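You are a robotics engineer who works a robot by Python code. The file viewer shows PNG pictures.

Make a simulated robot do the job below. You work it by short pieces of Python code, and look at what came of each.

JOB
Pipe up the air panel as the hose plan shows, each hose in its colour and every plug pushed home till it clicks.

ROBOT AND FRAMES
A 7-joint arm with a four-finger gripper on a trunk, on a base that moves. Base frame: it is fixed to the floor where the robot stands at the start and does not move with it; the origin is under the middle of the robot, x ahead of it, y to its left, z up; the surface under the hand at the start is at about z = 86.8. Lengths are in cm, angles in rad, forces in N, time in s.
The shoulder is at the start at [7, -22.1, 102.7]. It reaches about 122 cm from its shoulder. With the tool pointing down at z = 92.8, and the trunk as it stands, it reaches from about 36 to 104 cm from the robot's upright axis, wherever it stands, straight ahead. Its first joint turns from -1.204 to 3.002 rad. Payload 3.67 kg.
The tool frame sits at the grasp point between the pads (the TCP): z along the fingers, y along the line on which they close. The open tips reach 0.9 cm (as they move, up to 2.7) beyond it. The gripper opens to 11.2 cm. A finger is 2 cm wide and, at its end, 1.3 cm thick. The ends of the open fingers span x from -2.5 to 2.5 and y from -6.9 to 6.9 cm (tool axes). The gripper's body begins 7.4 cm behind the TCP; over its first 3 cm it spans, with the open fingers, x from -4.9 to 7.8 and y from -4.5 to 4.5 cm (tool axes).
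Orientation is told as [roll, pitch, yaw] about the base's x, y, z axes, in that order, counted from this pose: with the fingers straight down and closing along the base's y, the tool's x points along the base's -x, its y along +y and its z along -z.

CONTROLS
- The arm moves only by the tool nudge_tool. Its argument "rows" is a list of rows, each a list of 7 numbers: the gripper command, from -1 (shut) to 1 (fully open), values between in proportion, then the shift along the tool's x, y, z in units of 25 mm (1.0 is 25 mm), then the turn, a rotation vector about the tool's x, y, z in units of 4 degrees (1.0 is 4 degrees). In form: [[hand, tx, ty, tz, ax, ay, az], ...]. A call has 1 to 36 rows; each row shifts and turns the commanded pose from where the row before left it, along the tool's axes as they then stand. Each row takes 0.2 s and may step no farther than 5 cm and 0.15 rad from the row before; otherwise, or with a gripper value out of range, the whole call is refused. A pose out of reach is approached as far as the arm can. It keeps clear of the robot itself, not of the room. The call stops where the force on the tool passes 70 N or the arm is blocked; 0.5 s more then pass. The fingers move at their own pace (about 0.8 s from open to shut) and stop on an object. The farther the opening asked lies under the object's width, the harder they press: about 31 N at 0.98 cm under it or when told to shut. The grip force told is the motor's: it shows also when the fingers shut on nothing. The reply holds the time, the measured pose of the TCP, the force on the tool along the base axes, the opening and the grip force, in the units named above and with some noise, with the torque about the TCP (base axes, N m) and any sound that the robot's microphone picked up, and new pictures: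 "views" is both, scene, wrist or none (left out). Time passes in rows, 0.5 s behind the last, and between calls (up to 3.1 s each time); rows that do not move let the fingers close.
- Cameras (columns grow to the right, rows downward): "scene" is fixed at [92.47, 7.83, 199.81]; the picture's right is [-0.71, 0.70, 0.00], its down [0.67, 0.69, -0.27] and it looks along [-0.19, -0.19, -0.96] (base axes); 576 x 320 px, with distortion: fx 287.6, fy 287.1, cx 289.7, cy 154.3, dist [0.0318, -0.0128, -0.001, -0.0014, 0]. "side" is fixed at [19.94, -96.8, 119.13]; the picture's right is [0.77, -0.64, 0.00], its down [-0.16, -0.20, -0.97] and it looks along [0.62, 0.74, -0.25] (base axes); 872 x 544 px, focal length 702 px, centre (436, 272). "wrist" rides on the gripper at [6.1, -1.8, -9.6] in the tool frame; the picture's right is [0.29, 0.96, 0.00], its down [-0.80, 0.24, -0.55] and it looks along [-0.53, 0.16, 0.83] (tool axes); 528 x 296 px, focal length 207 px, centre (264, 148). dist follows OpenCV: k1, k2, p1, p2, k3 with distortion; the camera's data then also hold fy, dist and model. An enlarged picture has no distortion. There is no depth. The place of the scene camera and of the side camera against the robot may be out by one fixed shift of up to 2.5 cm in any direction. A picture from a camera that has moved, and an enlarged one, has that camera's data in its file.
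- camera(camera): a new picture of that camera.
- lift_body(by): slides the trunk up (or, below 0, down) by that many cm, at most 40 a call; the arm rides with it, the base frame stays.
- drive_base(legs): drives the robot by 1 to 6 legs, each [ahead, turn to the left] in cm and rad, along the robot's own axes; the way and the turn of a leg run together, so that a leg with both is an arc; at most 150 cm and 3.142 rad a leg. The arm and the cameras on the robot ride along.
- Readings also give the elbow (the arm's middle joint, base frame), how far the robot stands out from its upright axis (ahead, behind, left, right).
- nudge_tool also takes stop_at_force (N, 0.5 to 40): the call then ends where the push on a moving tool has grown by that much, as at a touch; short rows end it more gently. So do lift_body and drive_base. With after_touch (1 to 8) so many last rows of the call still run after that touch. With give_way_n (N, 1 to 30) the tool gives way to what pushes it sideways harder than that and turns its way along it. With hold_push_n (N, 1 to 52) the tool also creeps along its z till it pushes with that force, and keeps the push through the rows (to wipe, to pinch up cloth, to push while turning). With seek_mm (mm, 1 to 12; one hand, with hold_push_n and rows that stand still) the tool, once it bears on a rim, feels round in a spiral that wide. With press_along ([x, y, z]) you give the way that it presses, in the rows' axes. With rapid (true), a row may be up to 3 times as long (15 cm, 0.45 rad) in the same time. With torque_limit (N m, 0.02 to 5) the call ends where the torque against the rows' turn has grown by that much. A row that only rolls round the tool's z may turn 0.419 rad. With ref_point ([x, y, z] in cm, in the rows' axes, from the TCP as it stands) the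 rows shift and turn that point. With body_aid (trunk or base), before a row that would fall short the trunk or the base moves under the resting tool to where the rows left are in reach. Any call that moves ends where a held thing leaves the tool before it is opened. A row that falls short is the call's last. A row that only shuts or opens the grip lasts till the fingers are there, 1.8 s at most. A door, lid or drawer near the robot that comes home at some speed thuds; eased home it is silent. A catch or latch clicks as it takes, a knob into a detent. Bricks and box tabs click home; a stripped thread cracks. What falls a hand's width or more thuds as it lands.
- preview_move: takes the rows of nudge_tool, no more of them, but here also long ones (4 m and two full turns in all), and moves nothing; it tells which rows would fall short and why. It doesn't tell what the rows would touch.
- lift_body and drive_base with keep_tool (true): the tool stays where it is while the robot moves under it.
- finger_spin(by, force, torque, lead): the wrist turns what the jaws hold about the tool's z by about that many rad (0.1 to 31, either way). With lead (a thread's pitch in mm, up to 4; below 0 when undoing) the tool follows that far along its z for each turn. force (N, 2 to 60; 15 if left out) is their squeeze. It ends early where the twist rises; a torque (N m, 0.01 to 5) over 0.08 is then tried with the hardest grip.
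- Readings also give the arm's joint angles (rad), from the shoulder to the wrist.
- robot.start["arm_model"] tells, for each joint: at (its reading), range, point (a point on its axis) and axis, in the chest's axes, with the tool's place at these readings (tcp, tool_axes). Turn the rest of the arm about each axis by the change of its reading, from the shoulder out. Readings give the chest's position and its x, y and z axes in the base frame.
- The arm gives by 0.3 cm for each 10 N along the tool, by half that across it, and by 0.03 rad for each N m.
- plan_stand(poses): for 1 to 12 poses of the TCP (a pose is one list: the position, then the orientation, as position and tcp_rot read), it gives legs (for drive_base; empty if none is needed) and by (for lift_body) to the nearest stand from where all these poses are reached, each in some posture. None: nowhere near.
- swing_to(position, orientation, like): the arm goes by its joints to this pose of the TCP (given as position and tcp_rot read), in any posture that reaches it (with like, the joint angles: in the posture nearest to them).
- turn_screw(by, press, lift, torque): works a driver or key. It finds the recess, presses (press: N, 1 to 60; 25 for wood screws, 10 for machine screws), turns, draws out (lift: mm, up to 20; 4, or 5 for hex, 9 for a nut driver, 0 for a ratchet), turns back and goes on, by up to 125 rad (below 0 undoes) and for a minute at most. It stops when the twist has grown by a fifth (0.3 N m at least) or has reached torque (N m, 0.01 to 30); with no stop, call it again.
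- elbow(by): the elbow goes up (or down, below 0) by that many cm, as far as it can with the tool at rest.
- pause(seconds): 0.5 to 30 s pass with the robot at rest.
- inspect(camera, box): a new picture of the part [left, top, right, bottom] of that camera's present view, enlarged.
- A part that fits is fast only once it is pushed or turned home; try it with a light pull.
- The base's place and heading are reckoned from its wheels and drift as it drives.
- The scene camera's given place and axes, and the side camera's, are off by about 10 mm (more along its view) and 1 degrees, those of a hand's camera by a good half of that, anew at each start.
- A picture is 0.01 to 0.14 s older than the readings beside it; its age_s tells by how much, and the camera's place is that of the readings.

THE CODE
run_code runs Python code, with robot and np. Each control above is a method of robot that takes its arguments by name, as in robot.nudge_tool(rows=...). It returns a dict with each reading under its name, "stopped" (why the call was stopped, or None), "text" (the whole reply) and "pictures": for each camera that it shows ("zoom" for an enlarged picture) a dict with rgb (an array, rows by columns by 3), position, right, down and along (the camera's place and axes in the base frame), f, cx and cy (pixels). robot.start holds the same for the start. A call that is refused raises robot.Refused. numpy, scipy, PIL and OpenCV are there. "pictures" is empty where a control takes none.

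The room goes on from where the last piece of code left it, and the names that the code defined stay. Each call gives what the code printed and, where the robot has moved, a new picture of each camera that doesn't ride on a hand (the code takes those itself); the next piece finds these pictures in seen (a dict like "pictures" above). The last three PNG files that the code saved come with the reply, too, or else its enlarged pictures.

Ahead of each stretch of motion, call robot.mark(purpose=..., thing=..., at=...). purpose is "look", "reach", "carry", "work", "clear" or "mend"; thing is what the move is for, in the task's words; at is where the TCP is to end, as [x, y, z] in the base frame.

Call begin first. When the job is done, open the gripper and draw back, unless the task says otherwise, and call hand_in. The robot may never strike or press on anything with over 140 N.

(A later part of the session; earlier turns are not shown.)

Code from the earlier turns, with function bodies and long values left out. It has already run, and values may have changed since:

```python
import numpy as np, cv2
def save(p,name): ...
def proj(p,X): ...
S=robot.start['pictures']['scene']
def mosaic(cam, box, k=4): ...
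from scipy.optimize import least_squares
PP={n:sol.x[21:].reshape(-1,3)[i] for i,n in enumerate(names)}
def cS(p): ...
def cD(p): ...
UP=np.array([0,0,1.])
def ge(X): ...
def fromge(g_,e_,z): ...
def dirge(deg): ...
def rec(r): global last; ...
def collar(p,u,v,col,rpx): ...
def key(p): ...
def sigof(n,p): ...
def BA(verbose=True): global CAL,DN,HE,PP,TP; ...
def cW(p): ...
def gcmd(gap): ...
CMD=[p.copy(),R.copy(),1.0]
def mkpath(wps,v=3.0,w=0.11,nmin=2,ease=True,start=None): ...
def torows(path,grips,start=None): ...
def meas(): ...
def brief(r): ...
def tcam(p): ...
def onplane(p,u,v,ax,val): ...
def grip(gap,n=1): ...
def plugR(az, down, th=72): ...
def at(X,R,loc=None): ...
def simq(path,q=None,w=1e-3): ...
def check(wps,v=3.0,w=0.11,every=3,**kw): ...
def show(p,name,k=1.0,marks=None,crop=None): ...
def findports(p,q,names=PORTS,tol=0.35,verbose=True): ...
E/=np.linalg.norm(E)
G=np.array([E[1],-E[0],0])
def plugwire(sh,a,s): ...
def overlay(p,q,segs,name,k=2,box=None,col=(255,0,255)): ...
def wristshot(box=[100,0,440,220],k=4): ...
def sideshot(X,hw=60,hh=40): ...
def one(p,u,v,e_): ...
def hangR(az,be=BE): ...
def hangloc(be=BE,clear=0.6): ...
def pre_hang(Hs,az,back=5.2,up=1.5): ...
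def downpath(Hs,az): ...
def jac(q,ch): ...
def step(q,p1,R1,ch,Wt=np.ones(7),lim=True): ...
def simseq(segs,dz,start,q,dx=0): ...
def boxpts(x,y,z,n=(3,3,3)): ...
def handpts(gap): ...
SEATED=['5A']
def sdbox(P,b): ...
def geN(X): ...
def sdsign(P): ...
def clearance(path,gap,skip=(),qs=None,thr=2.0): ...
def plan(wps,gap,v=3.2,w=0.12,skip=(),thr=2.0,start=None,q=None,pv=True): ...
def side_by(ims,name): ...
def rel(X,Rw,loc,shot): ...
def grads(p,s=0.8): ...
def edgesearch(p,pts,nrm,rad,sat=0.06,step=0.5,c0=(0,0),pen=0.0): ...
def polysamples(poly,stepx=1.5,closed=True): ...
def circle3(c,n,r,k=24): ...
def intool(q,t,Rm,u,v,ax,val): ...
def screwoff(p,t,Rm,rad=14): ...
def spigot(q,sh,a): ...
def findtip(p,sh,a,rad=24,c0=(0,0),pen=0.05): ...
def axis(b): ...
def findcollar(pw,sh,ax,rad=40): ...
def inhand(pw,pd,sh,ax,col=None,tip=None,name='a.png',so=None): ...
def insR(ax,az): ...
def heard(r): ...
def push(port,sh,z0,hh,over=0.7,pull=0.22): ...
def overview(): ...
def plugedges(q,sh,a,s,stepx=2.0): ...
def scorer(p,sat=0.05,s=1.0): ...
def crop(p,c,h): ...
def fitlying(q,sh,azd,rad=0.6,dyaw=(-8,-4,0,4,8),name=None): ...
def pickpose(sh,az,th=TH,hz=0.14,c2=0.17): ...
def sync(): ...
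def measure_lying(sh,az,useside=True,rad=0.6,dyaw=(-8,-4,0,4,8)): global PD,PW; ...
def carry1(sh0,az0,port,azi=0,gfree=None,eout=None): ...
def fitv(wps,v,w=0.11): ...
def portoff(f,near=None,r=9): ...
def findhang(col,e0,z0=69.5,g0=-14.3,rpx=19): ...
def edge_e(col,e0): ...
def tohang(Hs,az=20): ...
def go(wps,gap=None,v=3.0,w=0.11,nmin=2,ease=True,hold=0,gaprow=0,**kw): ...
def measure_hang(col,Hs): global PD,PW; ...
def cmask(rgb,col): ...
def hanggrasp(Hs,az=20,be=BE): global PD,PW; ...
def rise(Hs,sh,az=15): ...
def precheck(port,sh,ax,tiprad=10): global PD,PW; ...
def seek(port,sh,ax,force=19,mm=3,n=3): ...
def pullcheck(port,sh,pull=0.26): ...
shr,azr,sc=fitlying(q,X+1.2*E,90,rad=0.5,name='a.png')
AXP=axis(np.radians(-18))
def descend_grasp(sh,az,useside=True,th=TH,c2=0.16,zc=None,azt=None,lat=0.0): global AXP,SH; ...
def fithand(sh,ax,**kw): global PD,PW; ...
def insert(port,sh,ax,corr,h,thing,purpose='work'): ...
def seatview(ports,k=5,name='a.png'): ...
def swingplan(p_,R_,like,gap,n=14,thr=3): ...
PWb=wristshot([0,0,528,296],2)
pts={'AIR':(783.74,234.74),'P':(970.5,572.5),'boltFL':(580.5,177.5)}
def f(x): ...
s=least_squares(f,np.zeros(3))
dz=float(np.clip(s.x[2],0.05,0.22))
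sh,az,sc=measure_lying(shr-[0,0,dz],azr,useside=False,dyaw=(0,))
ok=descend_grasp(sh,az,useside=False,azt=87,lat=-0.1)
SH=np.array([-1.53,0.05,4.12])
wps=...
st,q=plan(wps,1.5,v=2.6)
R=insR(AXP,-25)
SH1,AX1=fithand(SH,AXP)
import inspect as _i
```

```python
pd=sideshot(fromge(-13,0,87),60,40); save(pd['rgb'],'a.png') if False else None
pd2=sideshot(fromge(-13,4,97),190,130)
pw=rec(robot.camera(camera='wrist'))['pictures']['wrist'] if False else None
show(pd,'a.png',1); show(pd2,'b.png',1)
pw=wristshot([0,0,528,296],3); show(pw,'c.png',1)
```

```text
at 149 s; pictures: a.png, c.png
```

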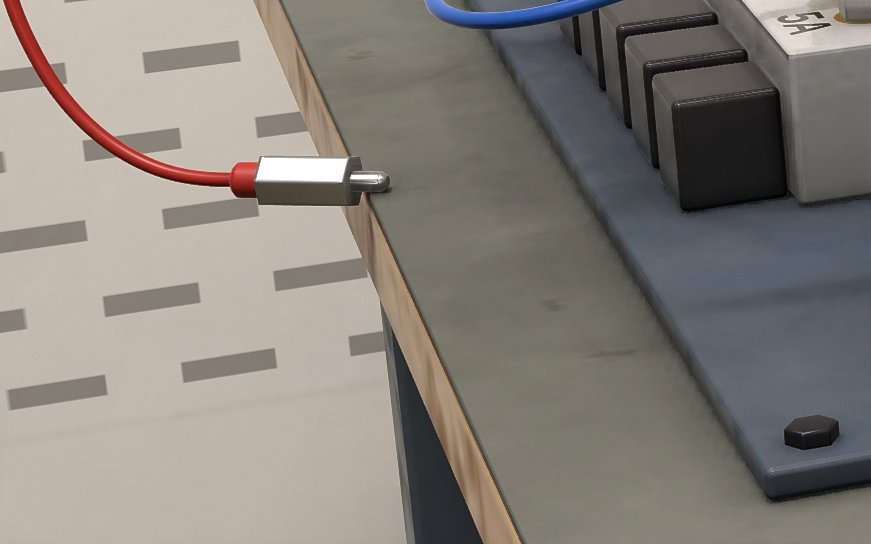

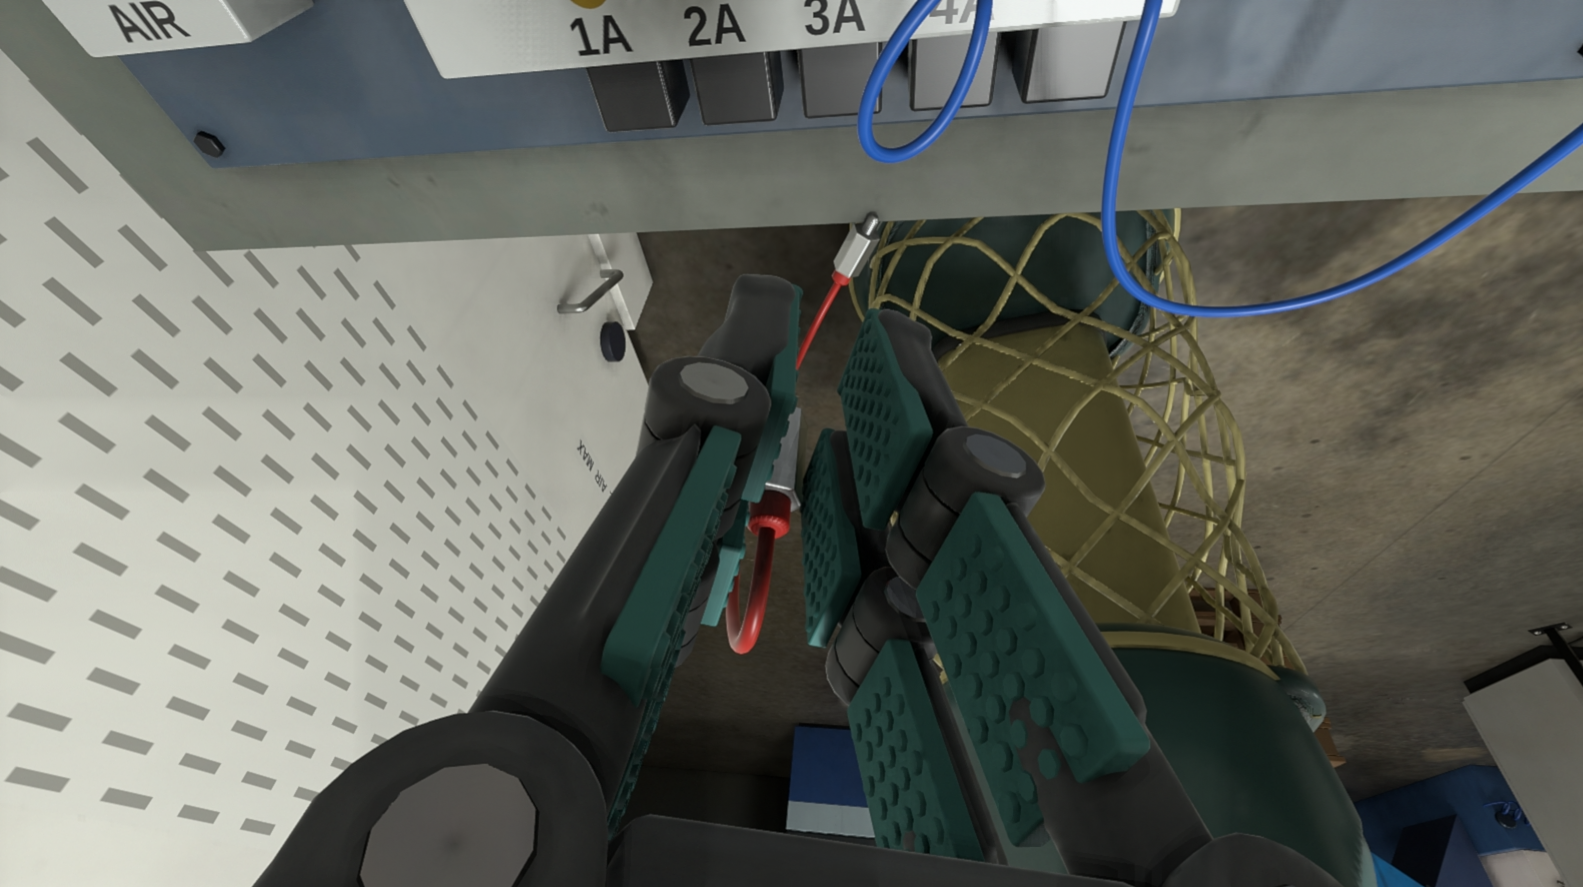

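```python
sync()
tgt=(CMD[0]-4.5*G+1.0*E,CMD[1])
robot.mark(purpose='carry',thing='red hose, first plug to valve 4B (free end over the table edge)',at=tgt[0].tolist())
plan([tgt],1.5,v=1.5)
r=go([tgt],v=1.5)
pd=sideshot(fromge(-13,4,88),150,170); show(pd,'a.png',0.6)
```

```text
6 rows; end q [2.01 0.38 1.18 1.86 2.22 1.15 1.86] margin 0.64 j 5 err 0.0 step 0.02 min|q6| 1.15 elb [ 53. -38. 142.]
   near: {}
    every row is in reach
{'stopped': None, 'ft_force': [-0.6, 0.4, -0.2], 'finger_gap': 1.52, 'joint angles': [2.002, 0.379, 1.192, 1.857, 2.218, 1.159, 1.864]} 
    rows 6 at [ -8.81   8.98 107.52] err [-0.01  0.08  0.17] [-0.001, -0.001, 0.0]
at 150 s; pictures: scene, side, a.png
```

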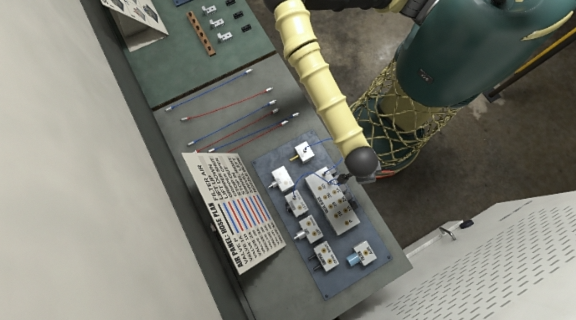

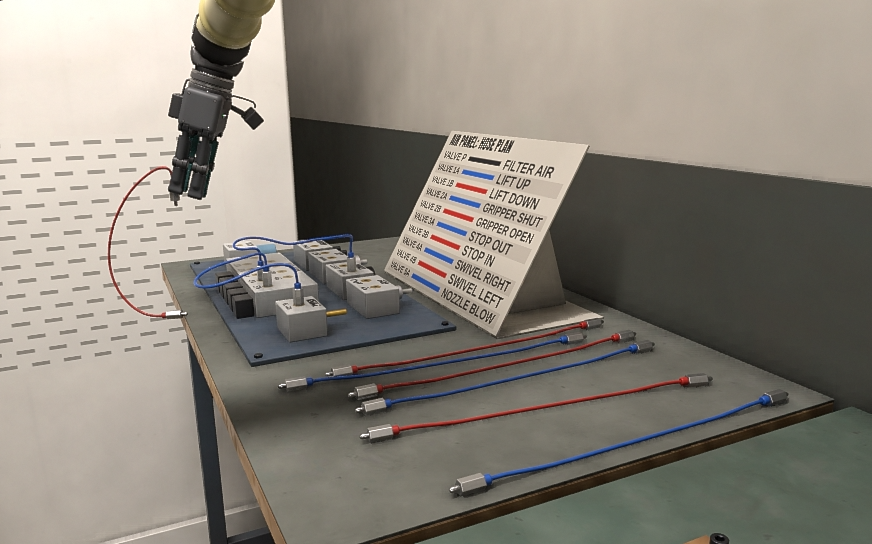

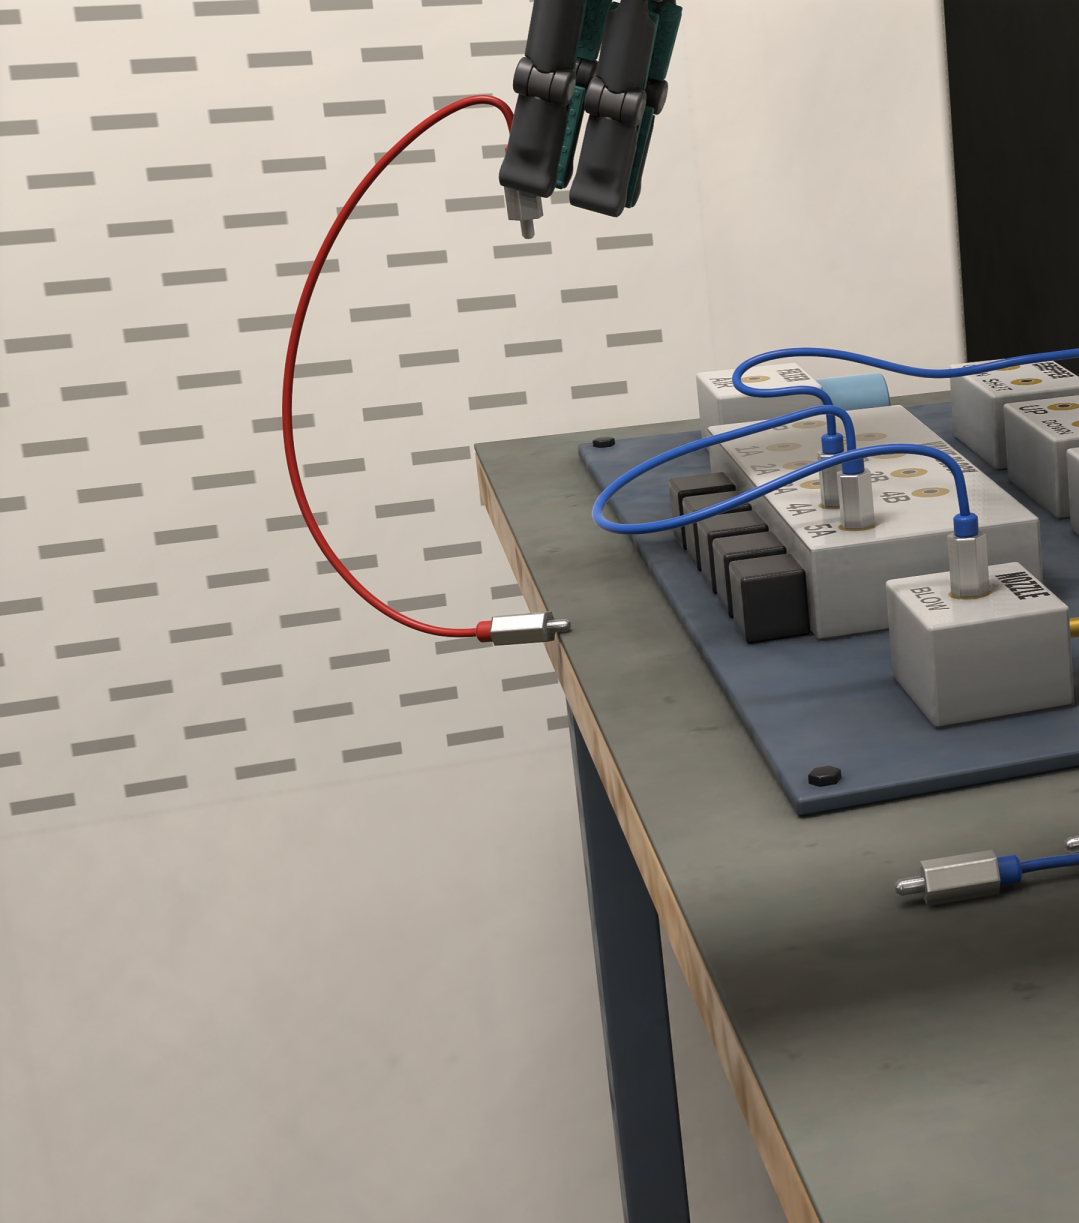

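```python
R=insR(AX1,-25)
wps=[at(fromge(-16,10.5,111),R,SH1),at(fromge(-18.5,11,116.5),R,SH1),at(fromge(-19.5,11,111),R,SH1),at(fromge(-15,11,103.5),R,SH1)]
plan(wps,1.5,v=2.0)
robot.mark(purpose='mend',thing='red hose: free plug off the table edge',at=wps[-1][0].tolist())
r=go(wps,v=2.0)
pd=sideshot(fromge(-13,4,88),150,170); show(pd,'a.png',0.6)
```

```text
17 rows; end q [2.01 0.36 1.18 1.92 2.23 1.09 1.97] margin 0.49 j 5 err 0.0 step 0.04 min|q6| 1.09 elb [ 53. -37. 142.]
   near: {}
    every row is in reach
{'stopped': None, 'ft_force': [-0.2, -0.2, -0.1], 'finger_gap': 1.52, 'joint angles': [2.018, 0.356, 1.18, 1.913, 2.234, 1.091, 1.963]} 
    rows 17 at [-12.37   9.97 107.03] err [0.11 0.1  0.2 ] [-0.001, 0.003, 0.004]
at 155 s; pictures: scene, side, a.png
```

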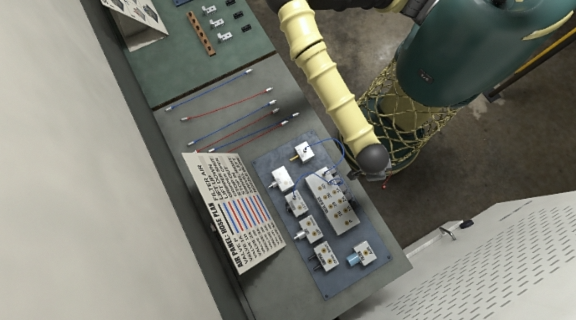

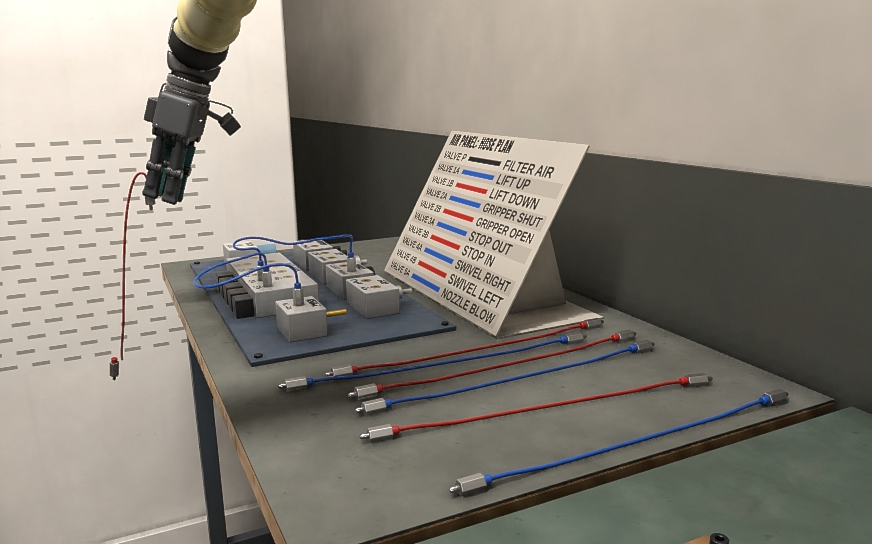

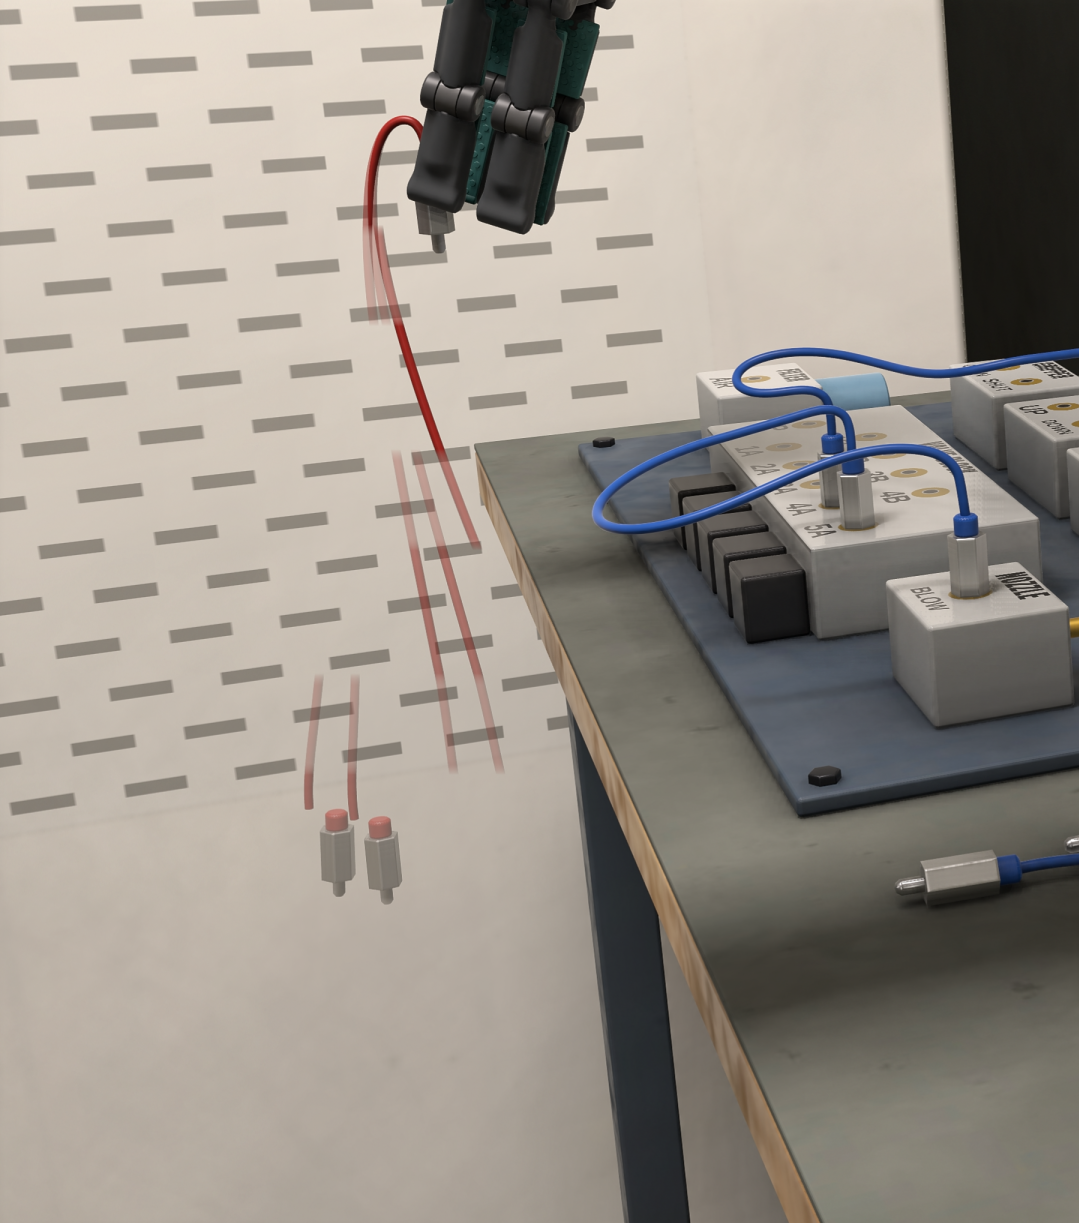

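```python
R=insR(AX1,-25)
wps=[at(fromge(-6,9.5,101.8),R,SH1),at(PP['4B']+[0,0,7]-2.5*dirge(-25),R,SH1),at(PP['4B']+[0,0,2],R,SH1)]
plan(wps,1.5,v=2.0)
robot.mark(purpose='carry',thing='red hose, first plug to valve 4B',at=wps[-1][0].tolist())
r=go(wps,v=2.0)
SH1,AX1=fithand(SH1,AX1); print(SH1,AX1)
corr,hh,cw=precheck('4B',SH1,AX1)
```

```text
15 rows; end q [1.83 0.44 1.1  1.59 2.17 1.18 1.6 ] margin 0.61 j 4 err 0.0 step 0.03 min|q6| 1.09 elb [ 54. -42. 133.]
   near: {}
    every row is in reach
{'stopped': None, 'ft_force': [0.0, 0.4, -0.7], 'finger_gap': 1.52, 'joint angles': [1.836, 0.443, 1.098, 1.593, 2.171, 1.19, 1.599]} 
    rows 15 at [ 6.66  2.89 96.64] err [-0.08  0.05  0.25] [-0.001, 0.003, 0.004]
in hand [-1.55  0.04  4.07] angle -19.3 screw [2.5 4.5] [0.83 0.95 0.74] cost 2.05
[-1.55  0.04  4.07] [0.33 0.   0.94]
ports seen {'2A': [-0.03, -0.03], '1A': [-0.03, -0.04], '2B': [-0.03, -0.05], '1B': [-0.02, -0.06], 'P': [-0.02, -0.07]}
wrist: tip-port [-0.07  0.08] tilt [ 0.07 -0.28] screw [2.5 4. ] 0.84
side: lateral -0.06 (wrist says -0.1 ) n [ 0.89 -0.46] shoulder height 2.11 (arm says 2.16 ) score 0.94
correction [ 0.05 -0.06]
at 165 s; pictures: scene, side, c.png, b.png, a.png
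```

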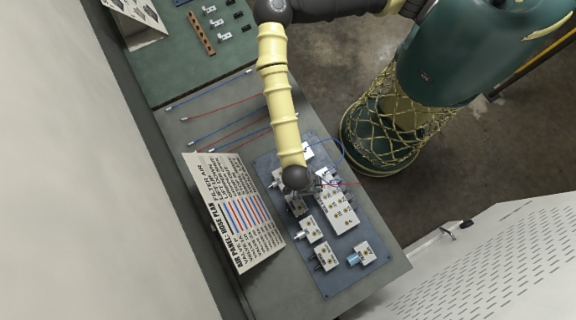

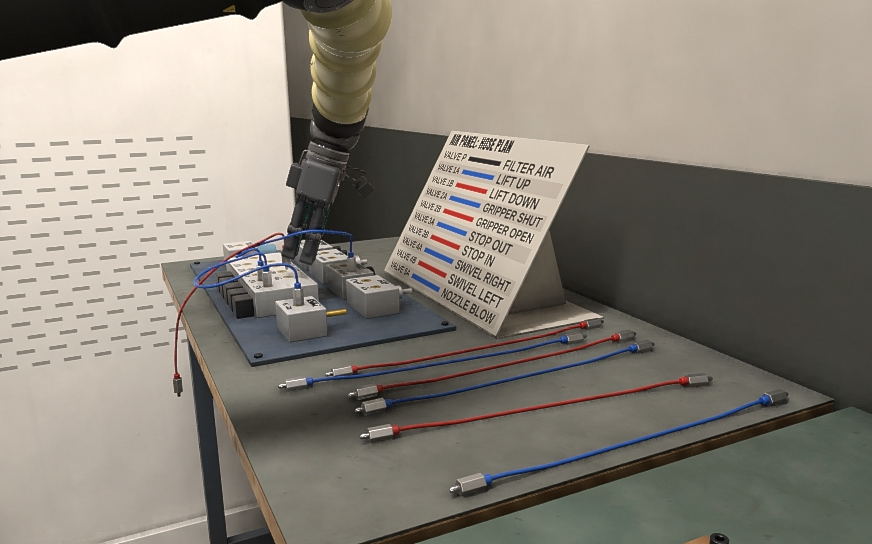

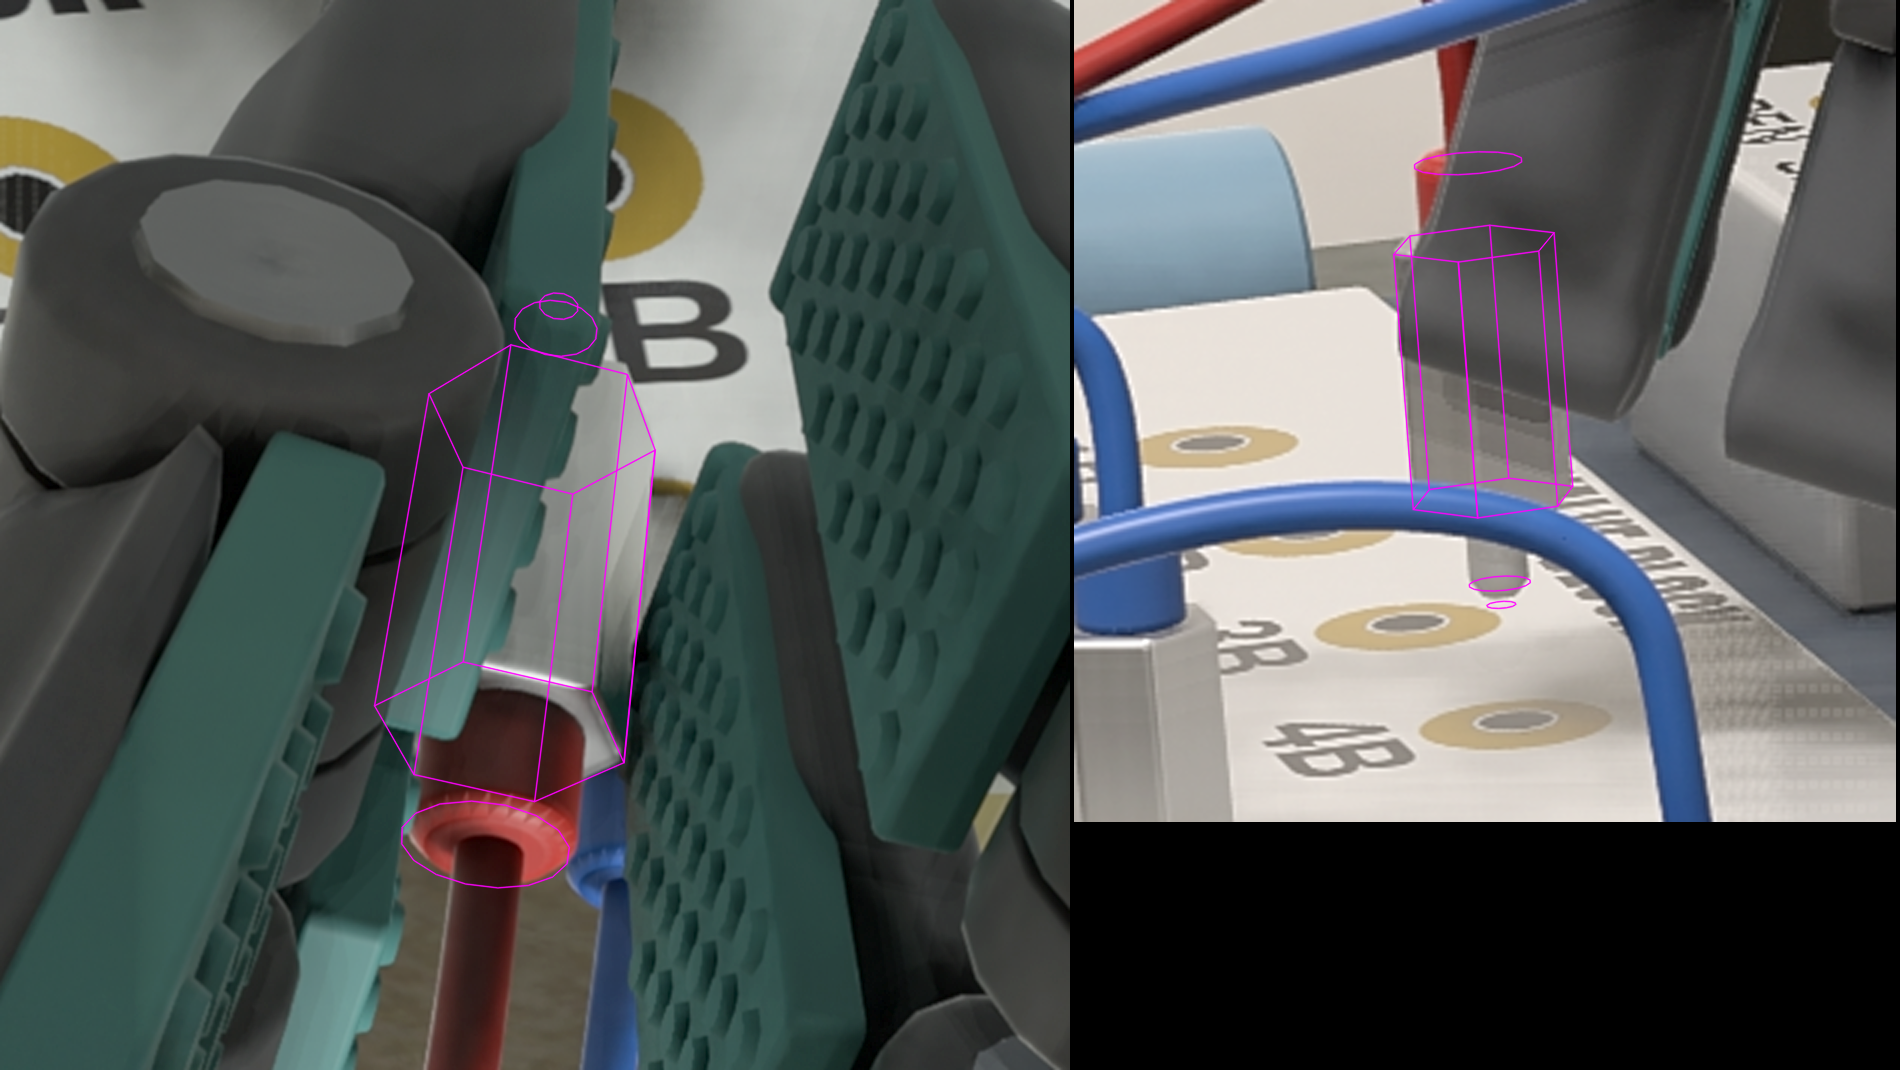

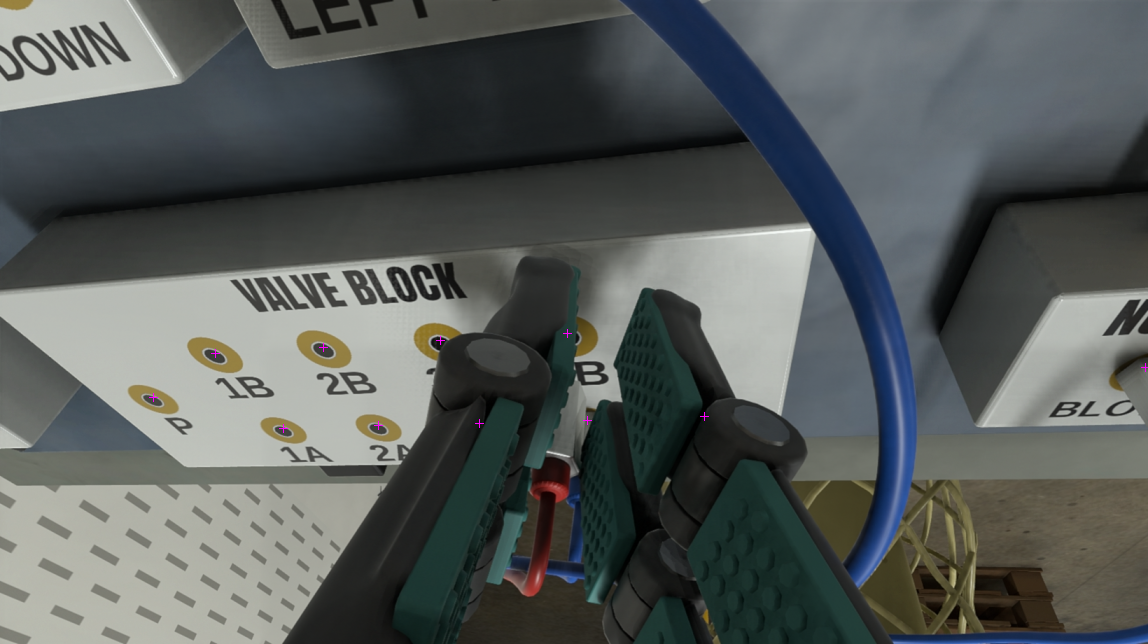

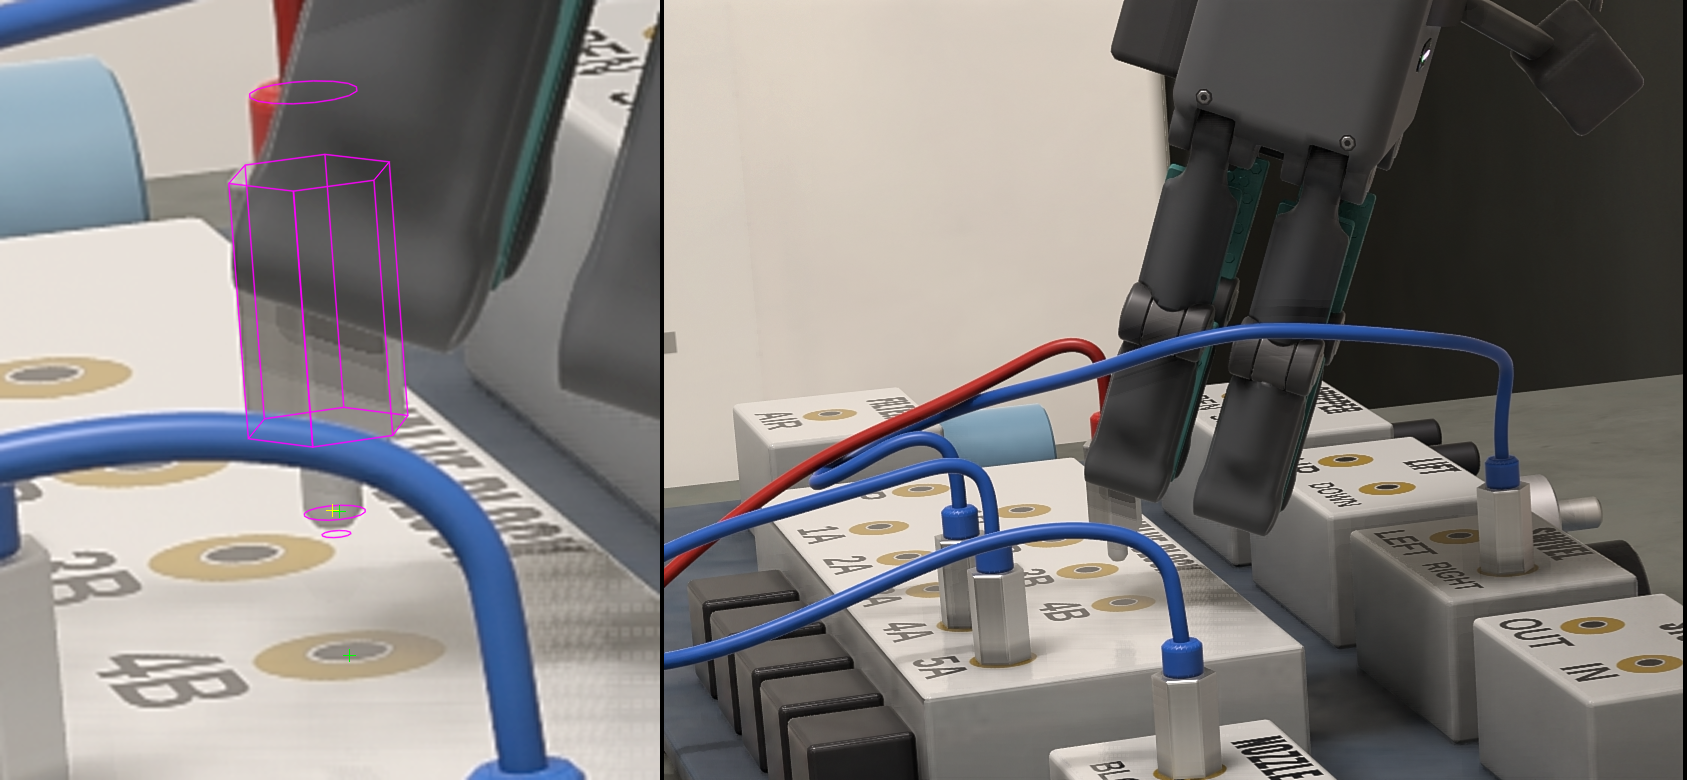

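```python
def press(port,sh,ax,corr,h,thing,purpose='work',over=0.6,F=24):
    R=CMD[1].copy(); p0=CMD[0]+np.r_[corr,0]
    robot.mark(purpose=purpose,thing=thing,at=(p0-[0,0,h]).tolist())
    # first rows take up the side correction, the rest go straight down
    zs=[0.35,0.75,h-1.0]+list(np.arange(h-1.0+0.22,h+over+0.01,0.22))
    path=[(p0-[0,0,z]-np.r_[corr,0]*(0.4 if i==0 else 0),R) for i,z in enumerate(zs)]
    rows=torows(path,[CMD[2]]*len(path))
    r=rec(robot.nudge_tool(rows=rows,stop_at_force=F)); CMD[0]=path[-1][0].copy()
    t,Rm=meas(); s=t+Rm@sh-PP[port]
    print({k:r[k] for k in('stopped','ft_force','finger_gap')},heard(r),'shoulder',s.round(2),'tilt',np.degrees(Rm@ax)[:2].round(1))
    if 'snap' not in heard(r) or 'pop' in heard(r): print('NO SNAP'); sync(); return False
    return pullcheck(port,sh)
ok=press('4B',SH1,AX1,corr,hh,'red hose plug into valve 4B'); print(ok)
seatview(['4B'])
```

```text
{'stopped': None, 'ft_force': [0.9, -0.9, 13.1], 'finger_gap': 1.52} heard: snap shoulder [ 0.1 -0.  -0. ] tilt [-0.1  0.1]
{'stopped': None, 'ft_force': [-1.1, 1.1, -0.9], 'finger_gap': 1.52, 'joint angles': [1.813, 0.438, 1.086, 1.587, 2.159, 1.169, 1.592]} 
    rows 4 at [ 6.78  2.79 94.51] err [-0.11 -0.06 -0.49] [-0.005, -0.003, -0.001]
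pull [-0.52, 1.18, -1.4] rose by 0.13
False
at 168 s; pictures: scene, side, a.png
```

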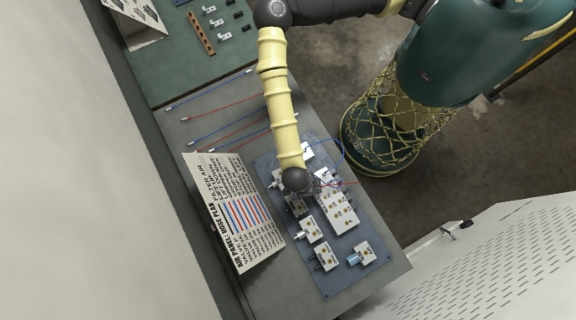

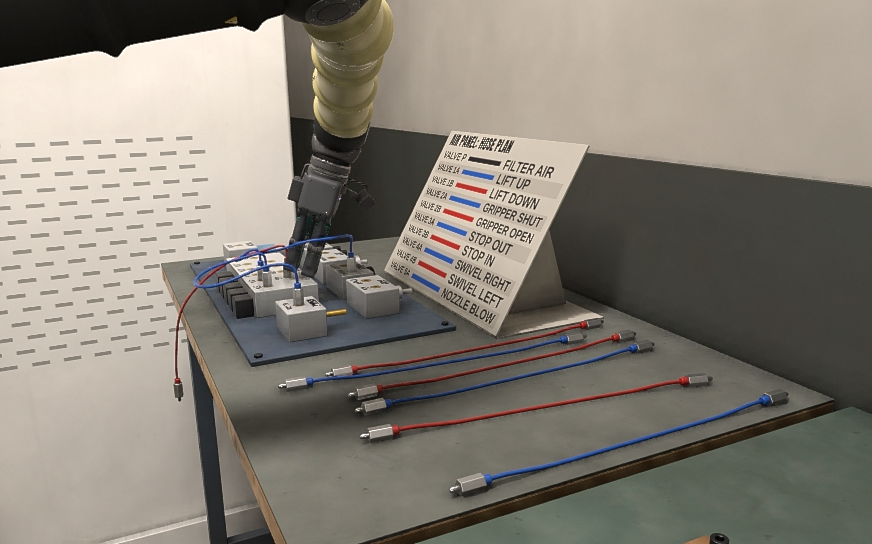

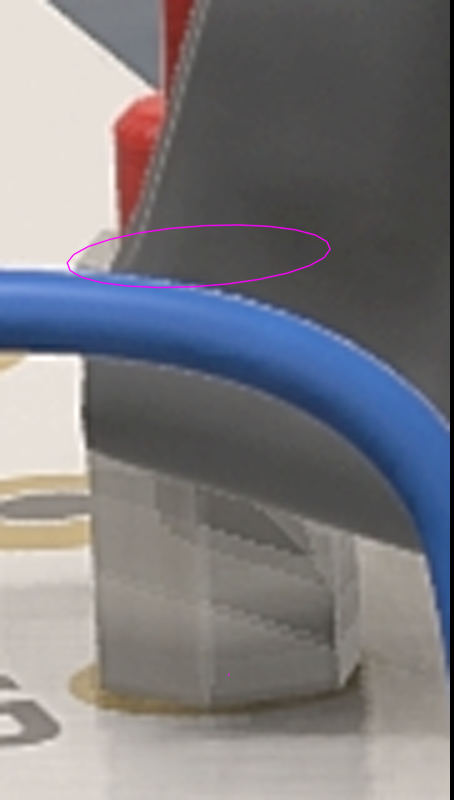

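```python
z0=(meas()[0])[2]
r=go([(CMD[0]+[0,0,0.25],CMD[1])],v=0.5,ease=False,nmin=1,hold=2)
print(r['mean force'],meas()[0][2]-z0)
def press(port,sh,ax,corr,h,thing,purpose='work',over=0.6,F=24,pull=0.27):
    R=CMD[1].copy(); p0=CMD[0]+np.r_[corr,0]
    robot.mark(purpose=purpose,thing=thing,at=(p0-[0,0,h]).tolist())
    zs=[0.35,0.75,h-1.0]+list(np.linspace(h-1.0,h+over,8)[1:])
    path=[(p0-[0,0,z]-np.r_[corr,0]*(0.4 if i==0 else 0),R) for i,z in enumerate(zs)]
    rows=torows(path,[CMD[2]]*len(path))
    r=rec(robot.nudge_tool(rows=rows,stop_at_force=F)); CMD[0]=path[-1][0].copy()
    t,Rm=meas(); s=t+Rm@sh-PP[port]; f=r['ft_force'][2]
    print({k:r[k] for k in('stopped','ft_force','finger_gap')},heard(r),'shoulder',s.round(2),'tilt',np.degrees(Rm@ax)[:2].round(1))
    if r['stopped']: sync()
    if 'snap' not in heard(r) or 'pop' in heard(r): print('NO SNAP'); return False
    up=max(f,0)/35 if r['stopped'] else (t[2]-CMD[0][2])-0.12
    r=go([(CMD[0]+[0,0,up+pull],CMD[1])],v=0.5,ease=False,nmin=1,hold=2)
    t2,Rm=meas(); d=t2[2]-t[2]; print('pull',r.get('mean force'),'rose by',round(d,2),heard(r))
    ok=r['mean force'][2]<-3 and d<0.3 and 'pop' not in heard(r)
    if ok and port not in SEATED: SEATED.append(port)
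    return ok
```

```text
{'stopped': None, 'ft_force': [-1.5, 1.4, -10.6], 'finger_gap': 1.52, 'joint angles': [1.819, 0.438, 1.082, 1.59, 2.155, 1.166, 1.597]} 
    rows 3 at [ 6.72  2.82 94.4 ] err [-0.16 -0.02 -0.85] [-0.011, -0.008, -0.0]
[-0.82, 1.06, -8.18] -0.10614276739302397
at 169 s; pictures: scene, side
```

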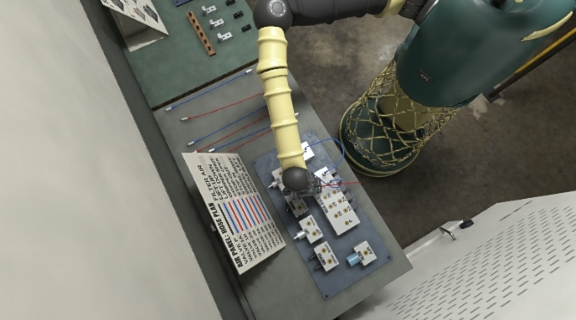

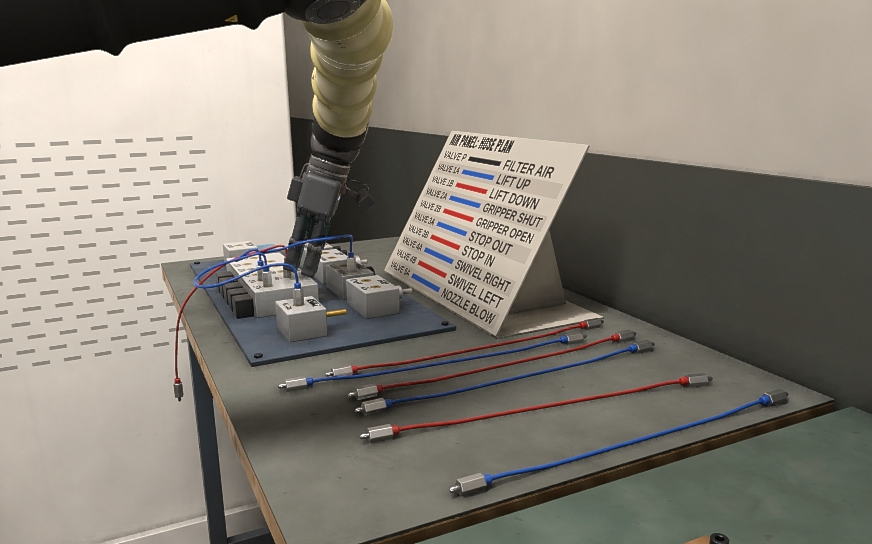

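```python
SEATED.append('4B')
e_,v_,ps=edge_e('r',6.5); print(e_,v_)
pd,c=findhang('r',e_,z0=72)
Xc=one(cD(pd),*c,e_-.3); print(ge(Xc))
show(pd,'a.png',1,[(c,)]); 
X=fromge(-5,5,92); cc=proj(cS(S),X); ps=mosaic('scene',[cc[0]-45,cc[1]-35,cc[0]+45,cc[1]+35],6); show(ps,'b.png',2,[(proj(cS(ps),fromge(-11.3,e_,87)),)])
pd2=sideshot(fromge(-5,4,92),90,60); show(pd2,'c.png',1)
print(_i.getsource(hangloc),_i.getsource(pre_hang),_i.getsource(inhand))
```

```text
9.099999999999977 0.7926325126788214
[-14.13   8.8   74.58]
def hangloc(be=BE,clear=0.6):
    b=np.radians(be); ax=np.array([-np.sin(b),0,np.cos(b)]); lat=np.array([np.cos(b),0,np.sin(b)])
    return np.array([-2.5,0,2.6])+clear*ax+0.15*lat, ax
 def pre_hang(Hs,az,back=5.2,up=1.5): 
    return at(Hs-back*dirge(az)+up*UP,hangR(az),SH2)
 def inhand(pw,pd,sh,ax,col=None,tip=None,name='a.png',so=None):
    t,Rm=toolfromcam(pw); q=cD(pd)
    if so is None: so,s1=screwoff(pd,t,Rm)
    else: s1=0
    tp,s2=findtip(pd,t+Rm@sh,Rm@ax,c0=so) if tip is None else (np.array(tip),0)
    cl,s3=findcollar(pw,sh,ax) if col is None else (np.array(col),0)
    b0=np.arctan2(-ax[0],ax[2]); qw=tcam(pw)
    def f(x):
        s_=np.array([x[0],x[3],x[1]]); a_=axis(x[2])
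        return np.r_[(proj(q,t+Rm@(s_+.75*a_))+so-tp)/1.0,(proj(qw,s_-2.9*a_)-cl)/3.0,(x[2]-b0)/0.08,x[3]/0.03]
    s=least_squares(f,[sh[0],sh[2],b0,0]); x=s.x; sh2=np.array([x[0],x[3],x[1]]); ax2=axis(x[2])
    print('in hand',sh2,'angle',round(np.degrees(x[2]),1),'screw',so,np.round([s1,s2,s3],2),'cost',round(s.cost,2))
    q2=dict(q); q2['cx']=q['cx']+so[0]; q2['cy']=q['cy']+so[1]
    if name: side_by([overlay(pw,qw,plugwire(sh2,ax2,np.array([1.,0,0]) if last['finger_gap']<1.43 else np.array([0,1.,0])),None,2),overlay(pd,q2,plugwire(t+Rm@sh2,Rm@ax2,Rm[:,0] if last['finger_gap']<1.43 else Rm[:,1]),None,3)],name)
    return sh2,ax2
at 169 s; pictures: a.png, b.png, c.png
```

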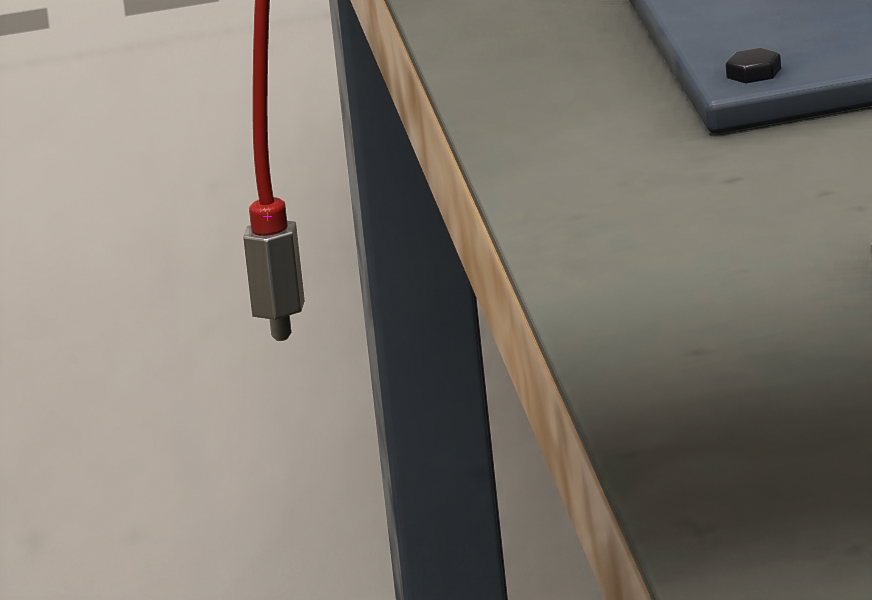

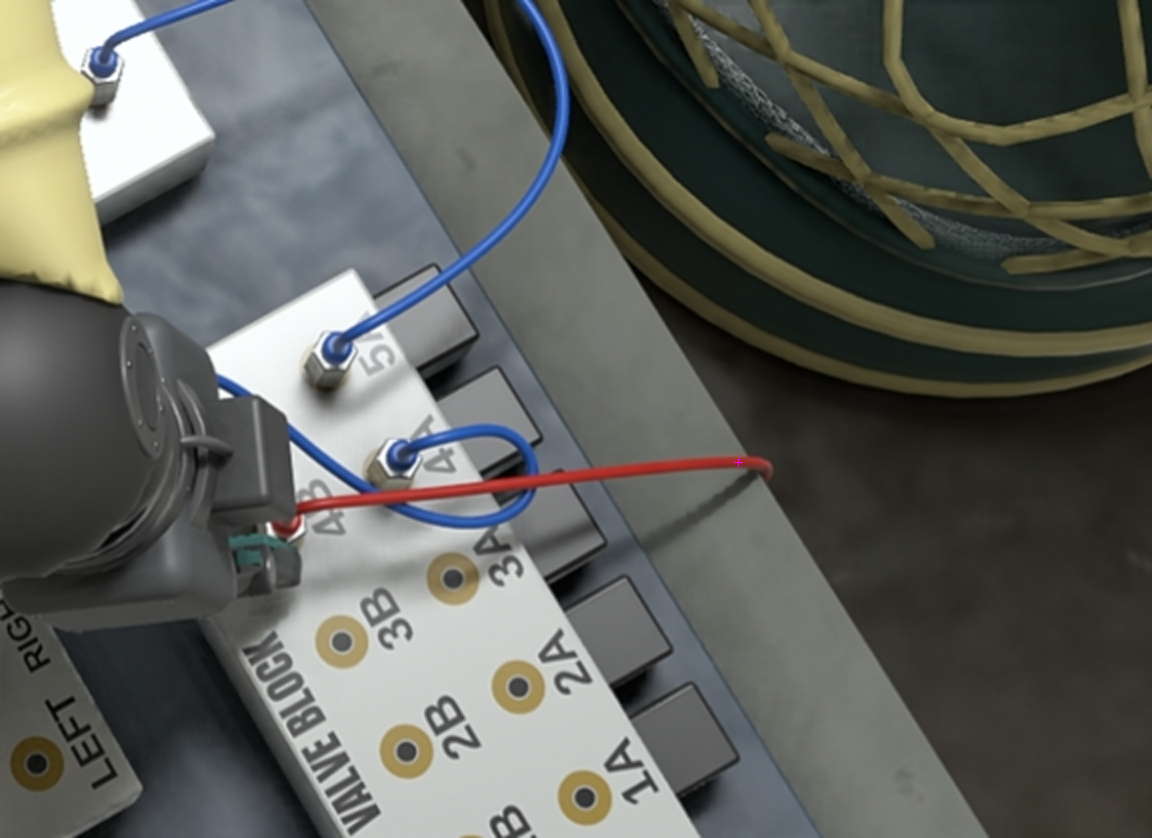

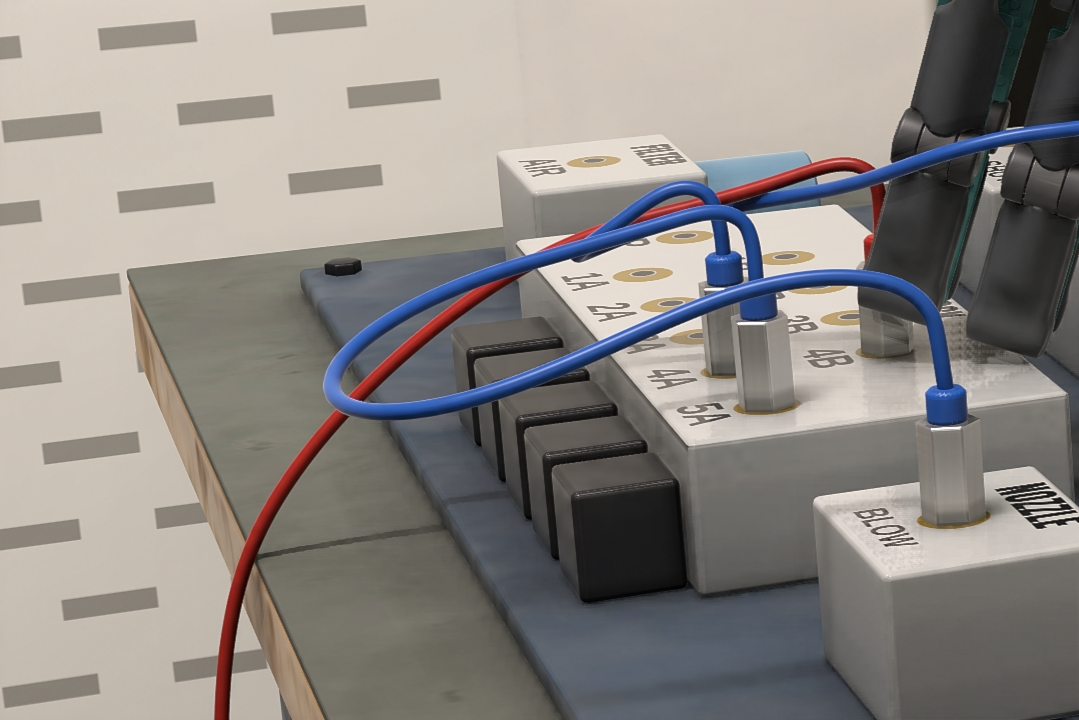

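```python
Hs=Xc-2.78*UP+0.3*E
robot.mark(purpose='clear',thing='red hose plug in valve 4B',at=(meas()[0]+[0,0,5]).tolist())
grip(2.5); sync()
wps=tohang(Hs); plan(wps,4.6)
robot.mark(purpose='reach',thing='red hose, second plug',at=wps[-1][0].tolist())
r=go(wps,gap=4.6,gaprow=6,v=fitv(wps,3.2,0.12),w=0.12)
```

```text
{'stopped': None, 'time_s': 170.6, 'ft_force': [-0.3, -1.3, 0.7], 'wrist_torque': [0.03, -0.04, -0.02], 'finger_gap': 2.49, 'gripper_force': 0.0, 'joint angles': [1.819, 0.435, 1.082, 1.59, 2.152, 1.166, 1.599], 'elbow': [54.49, -41.32, 132.23]}
    mean force: [-0.2, -0.36, -0.12] | joints allow a turn about the tool's z of: [1.745, -4.712]
21 rows; end q [ 1.78 -0.16  0.68  2.22  0.58  1.39  2.67] margin 0.24 j 2 err 0.0 step 0.15 min|q6| 1.02 elb [ 57. -12. 130.]
   near: {('finger', 'vb'): (1.3, 0), ('finger', 'plug5A'): (1.96, 0), ('finger', 'plug4B'): (1.31, 0)}
    every row is in reach
{'stopped': None, 'ft_force': [0.4, 0.1, -0.9], 'finger_gap': 4.55, 'joint angles': [1.759, -0.113, 0.721, 2.239, 0.576, 1.421, 2.62]} 
    rows 21 at [-19.54   7.16  77.9 ] err [-0.32 -0.01  0.39] [0.006, 0.008, -0.004]
at 176 s; pictures: scene, side
```

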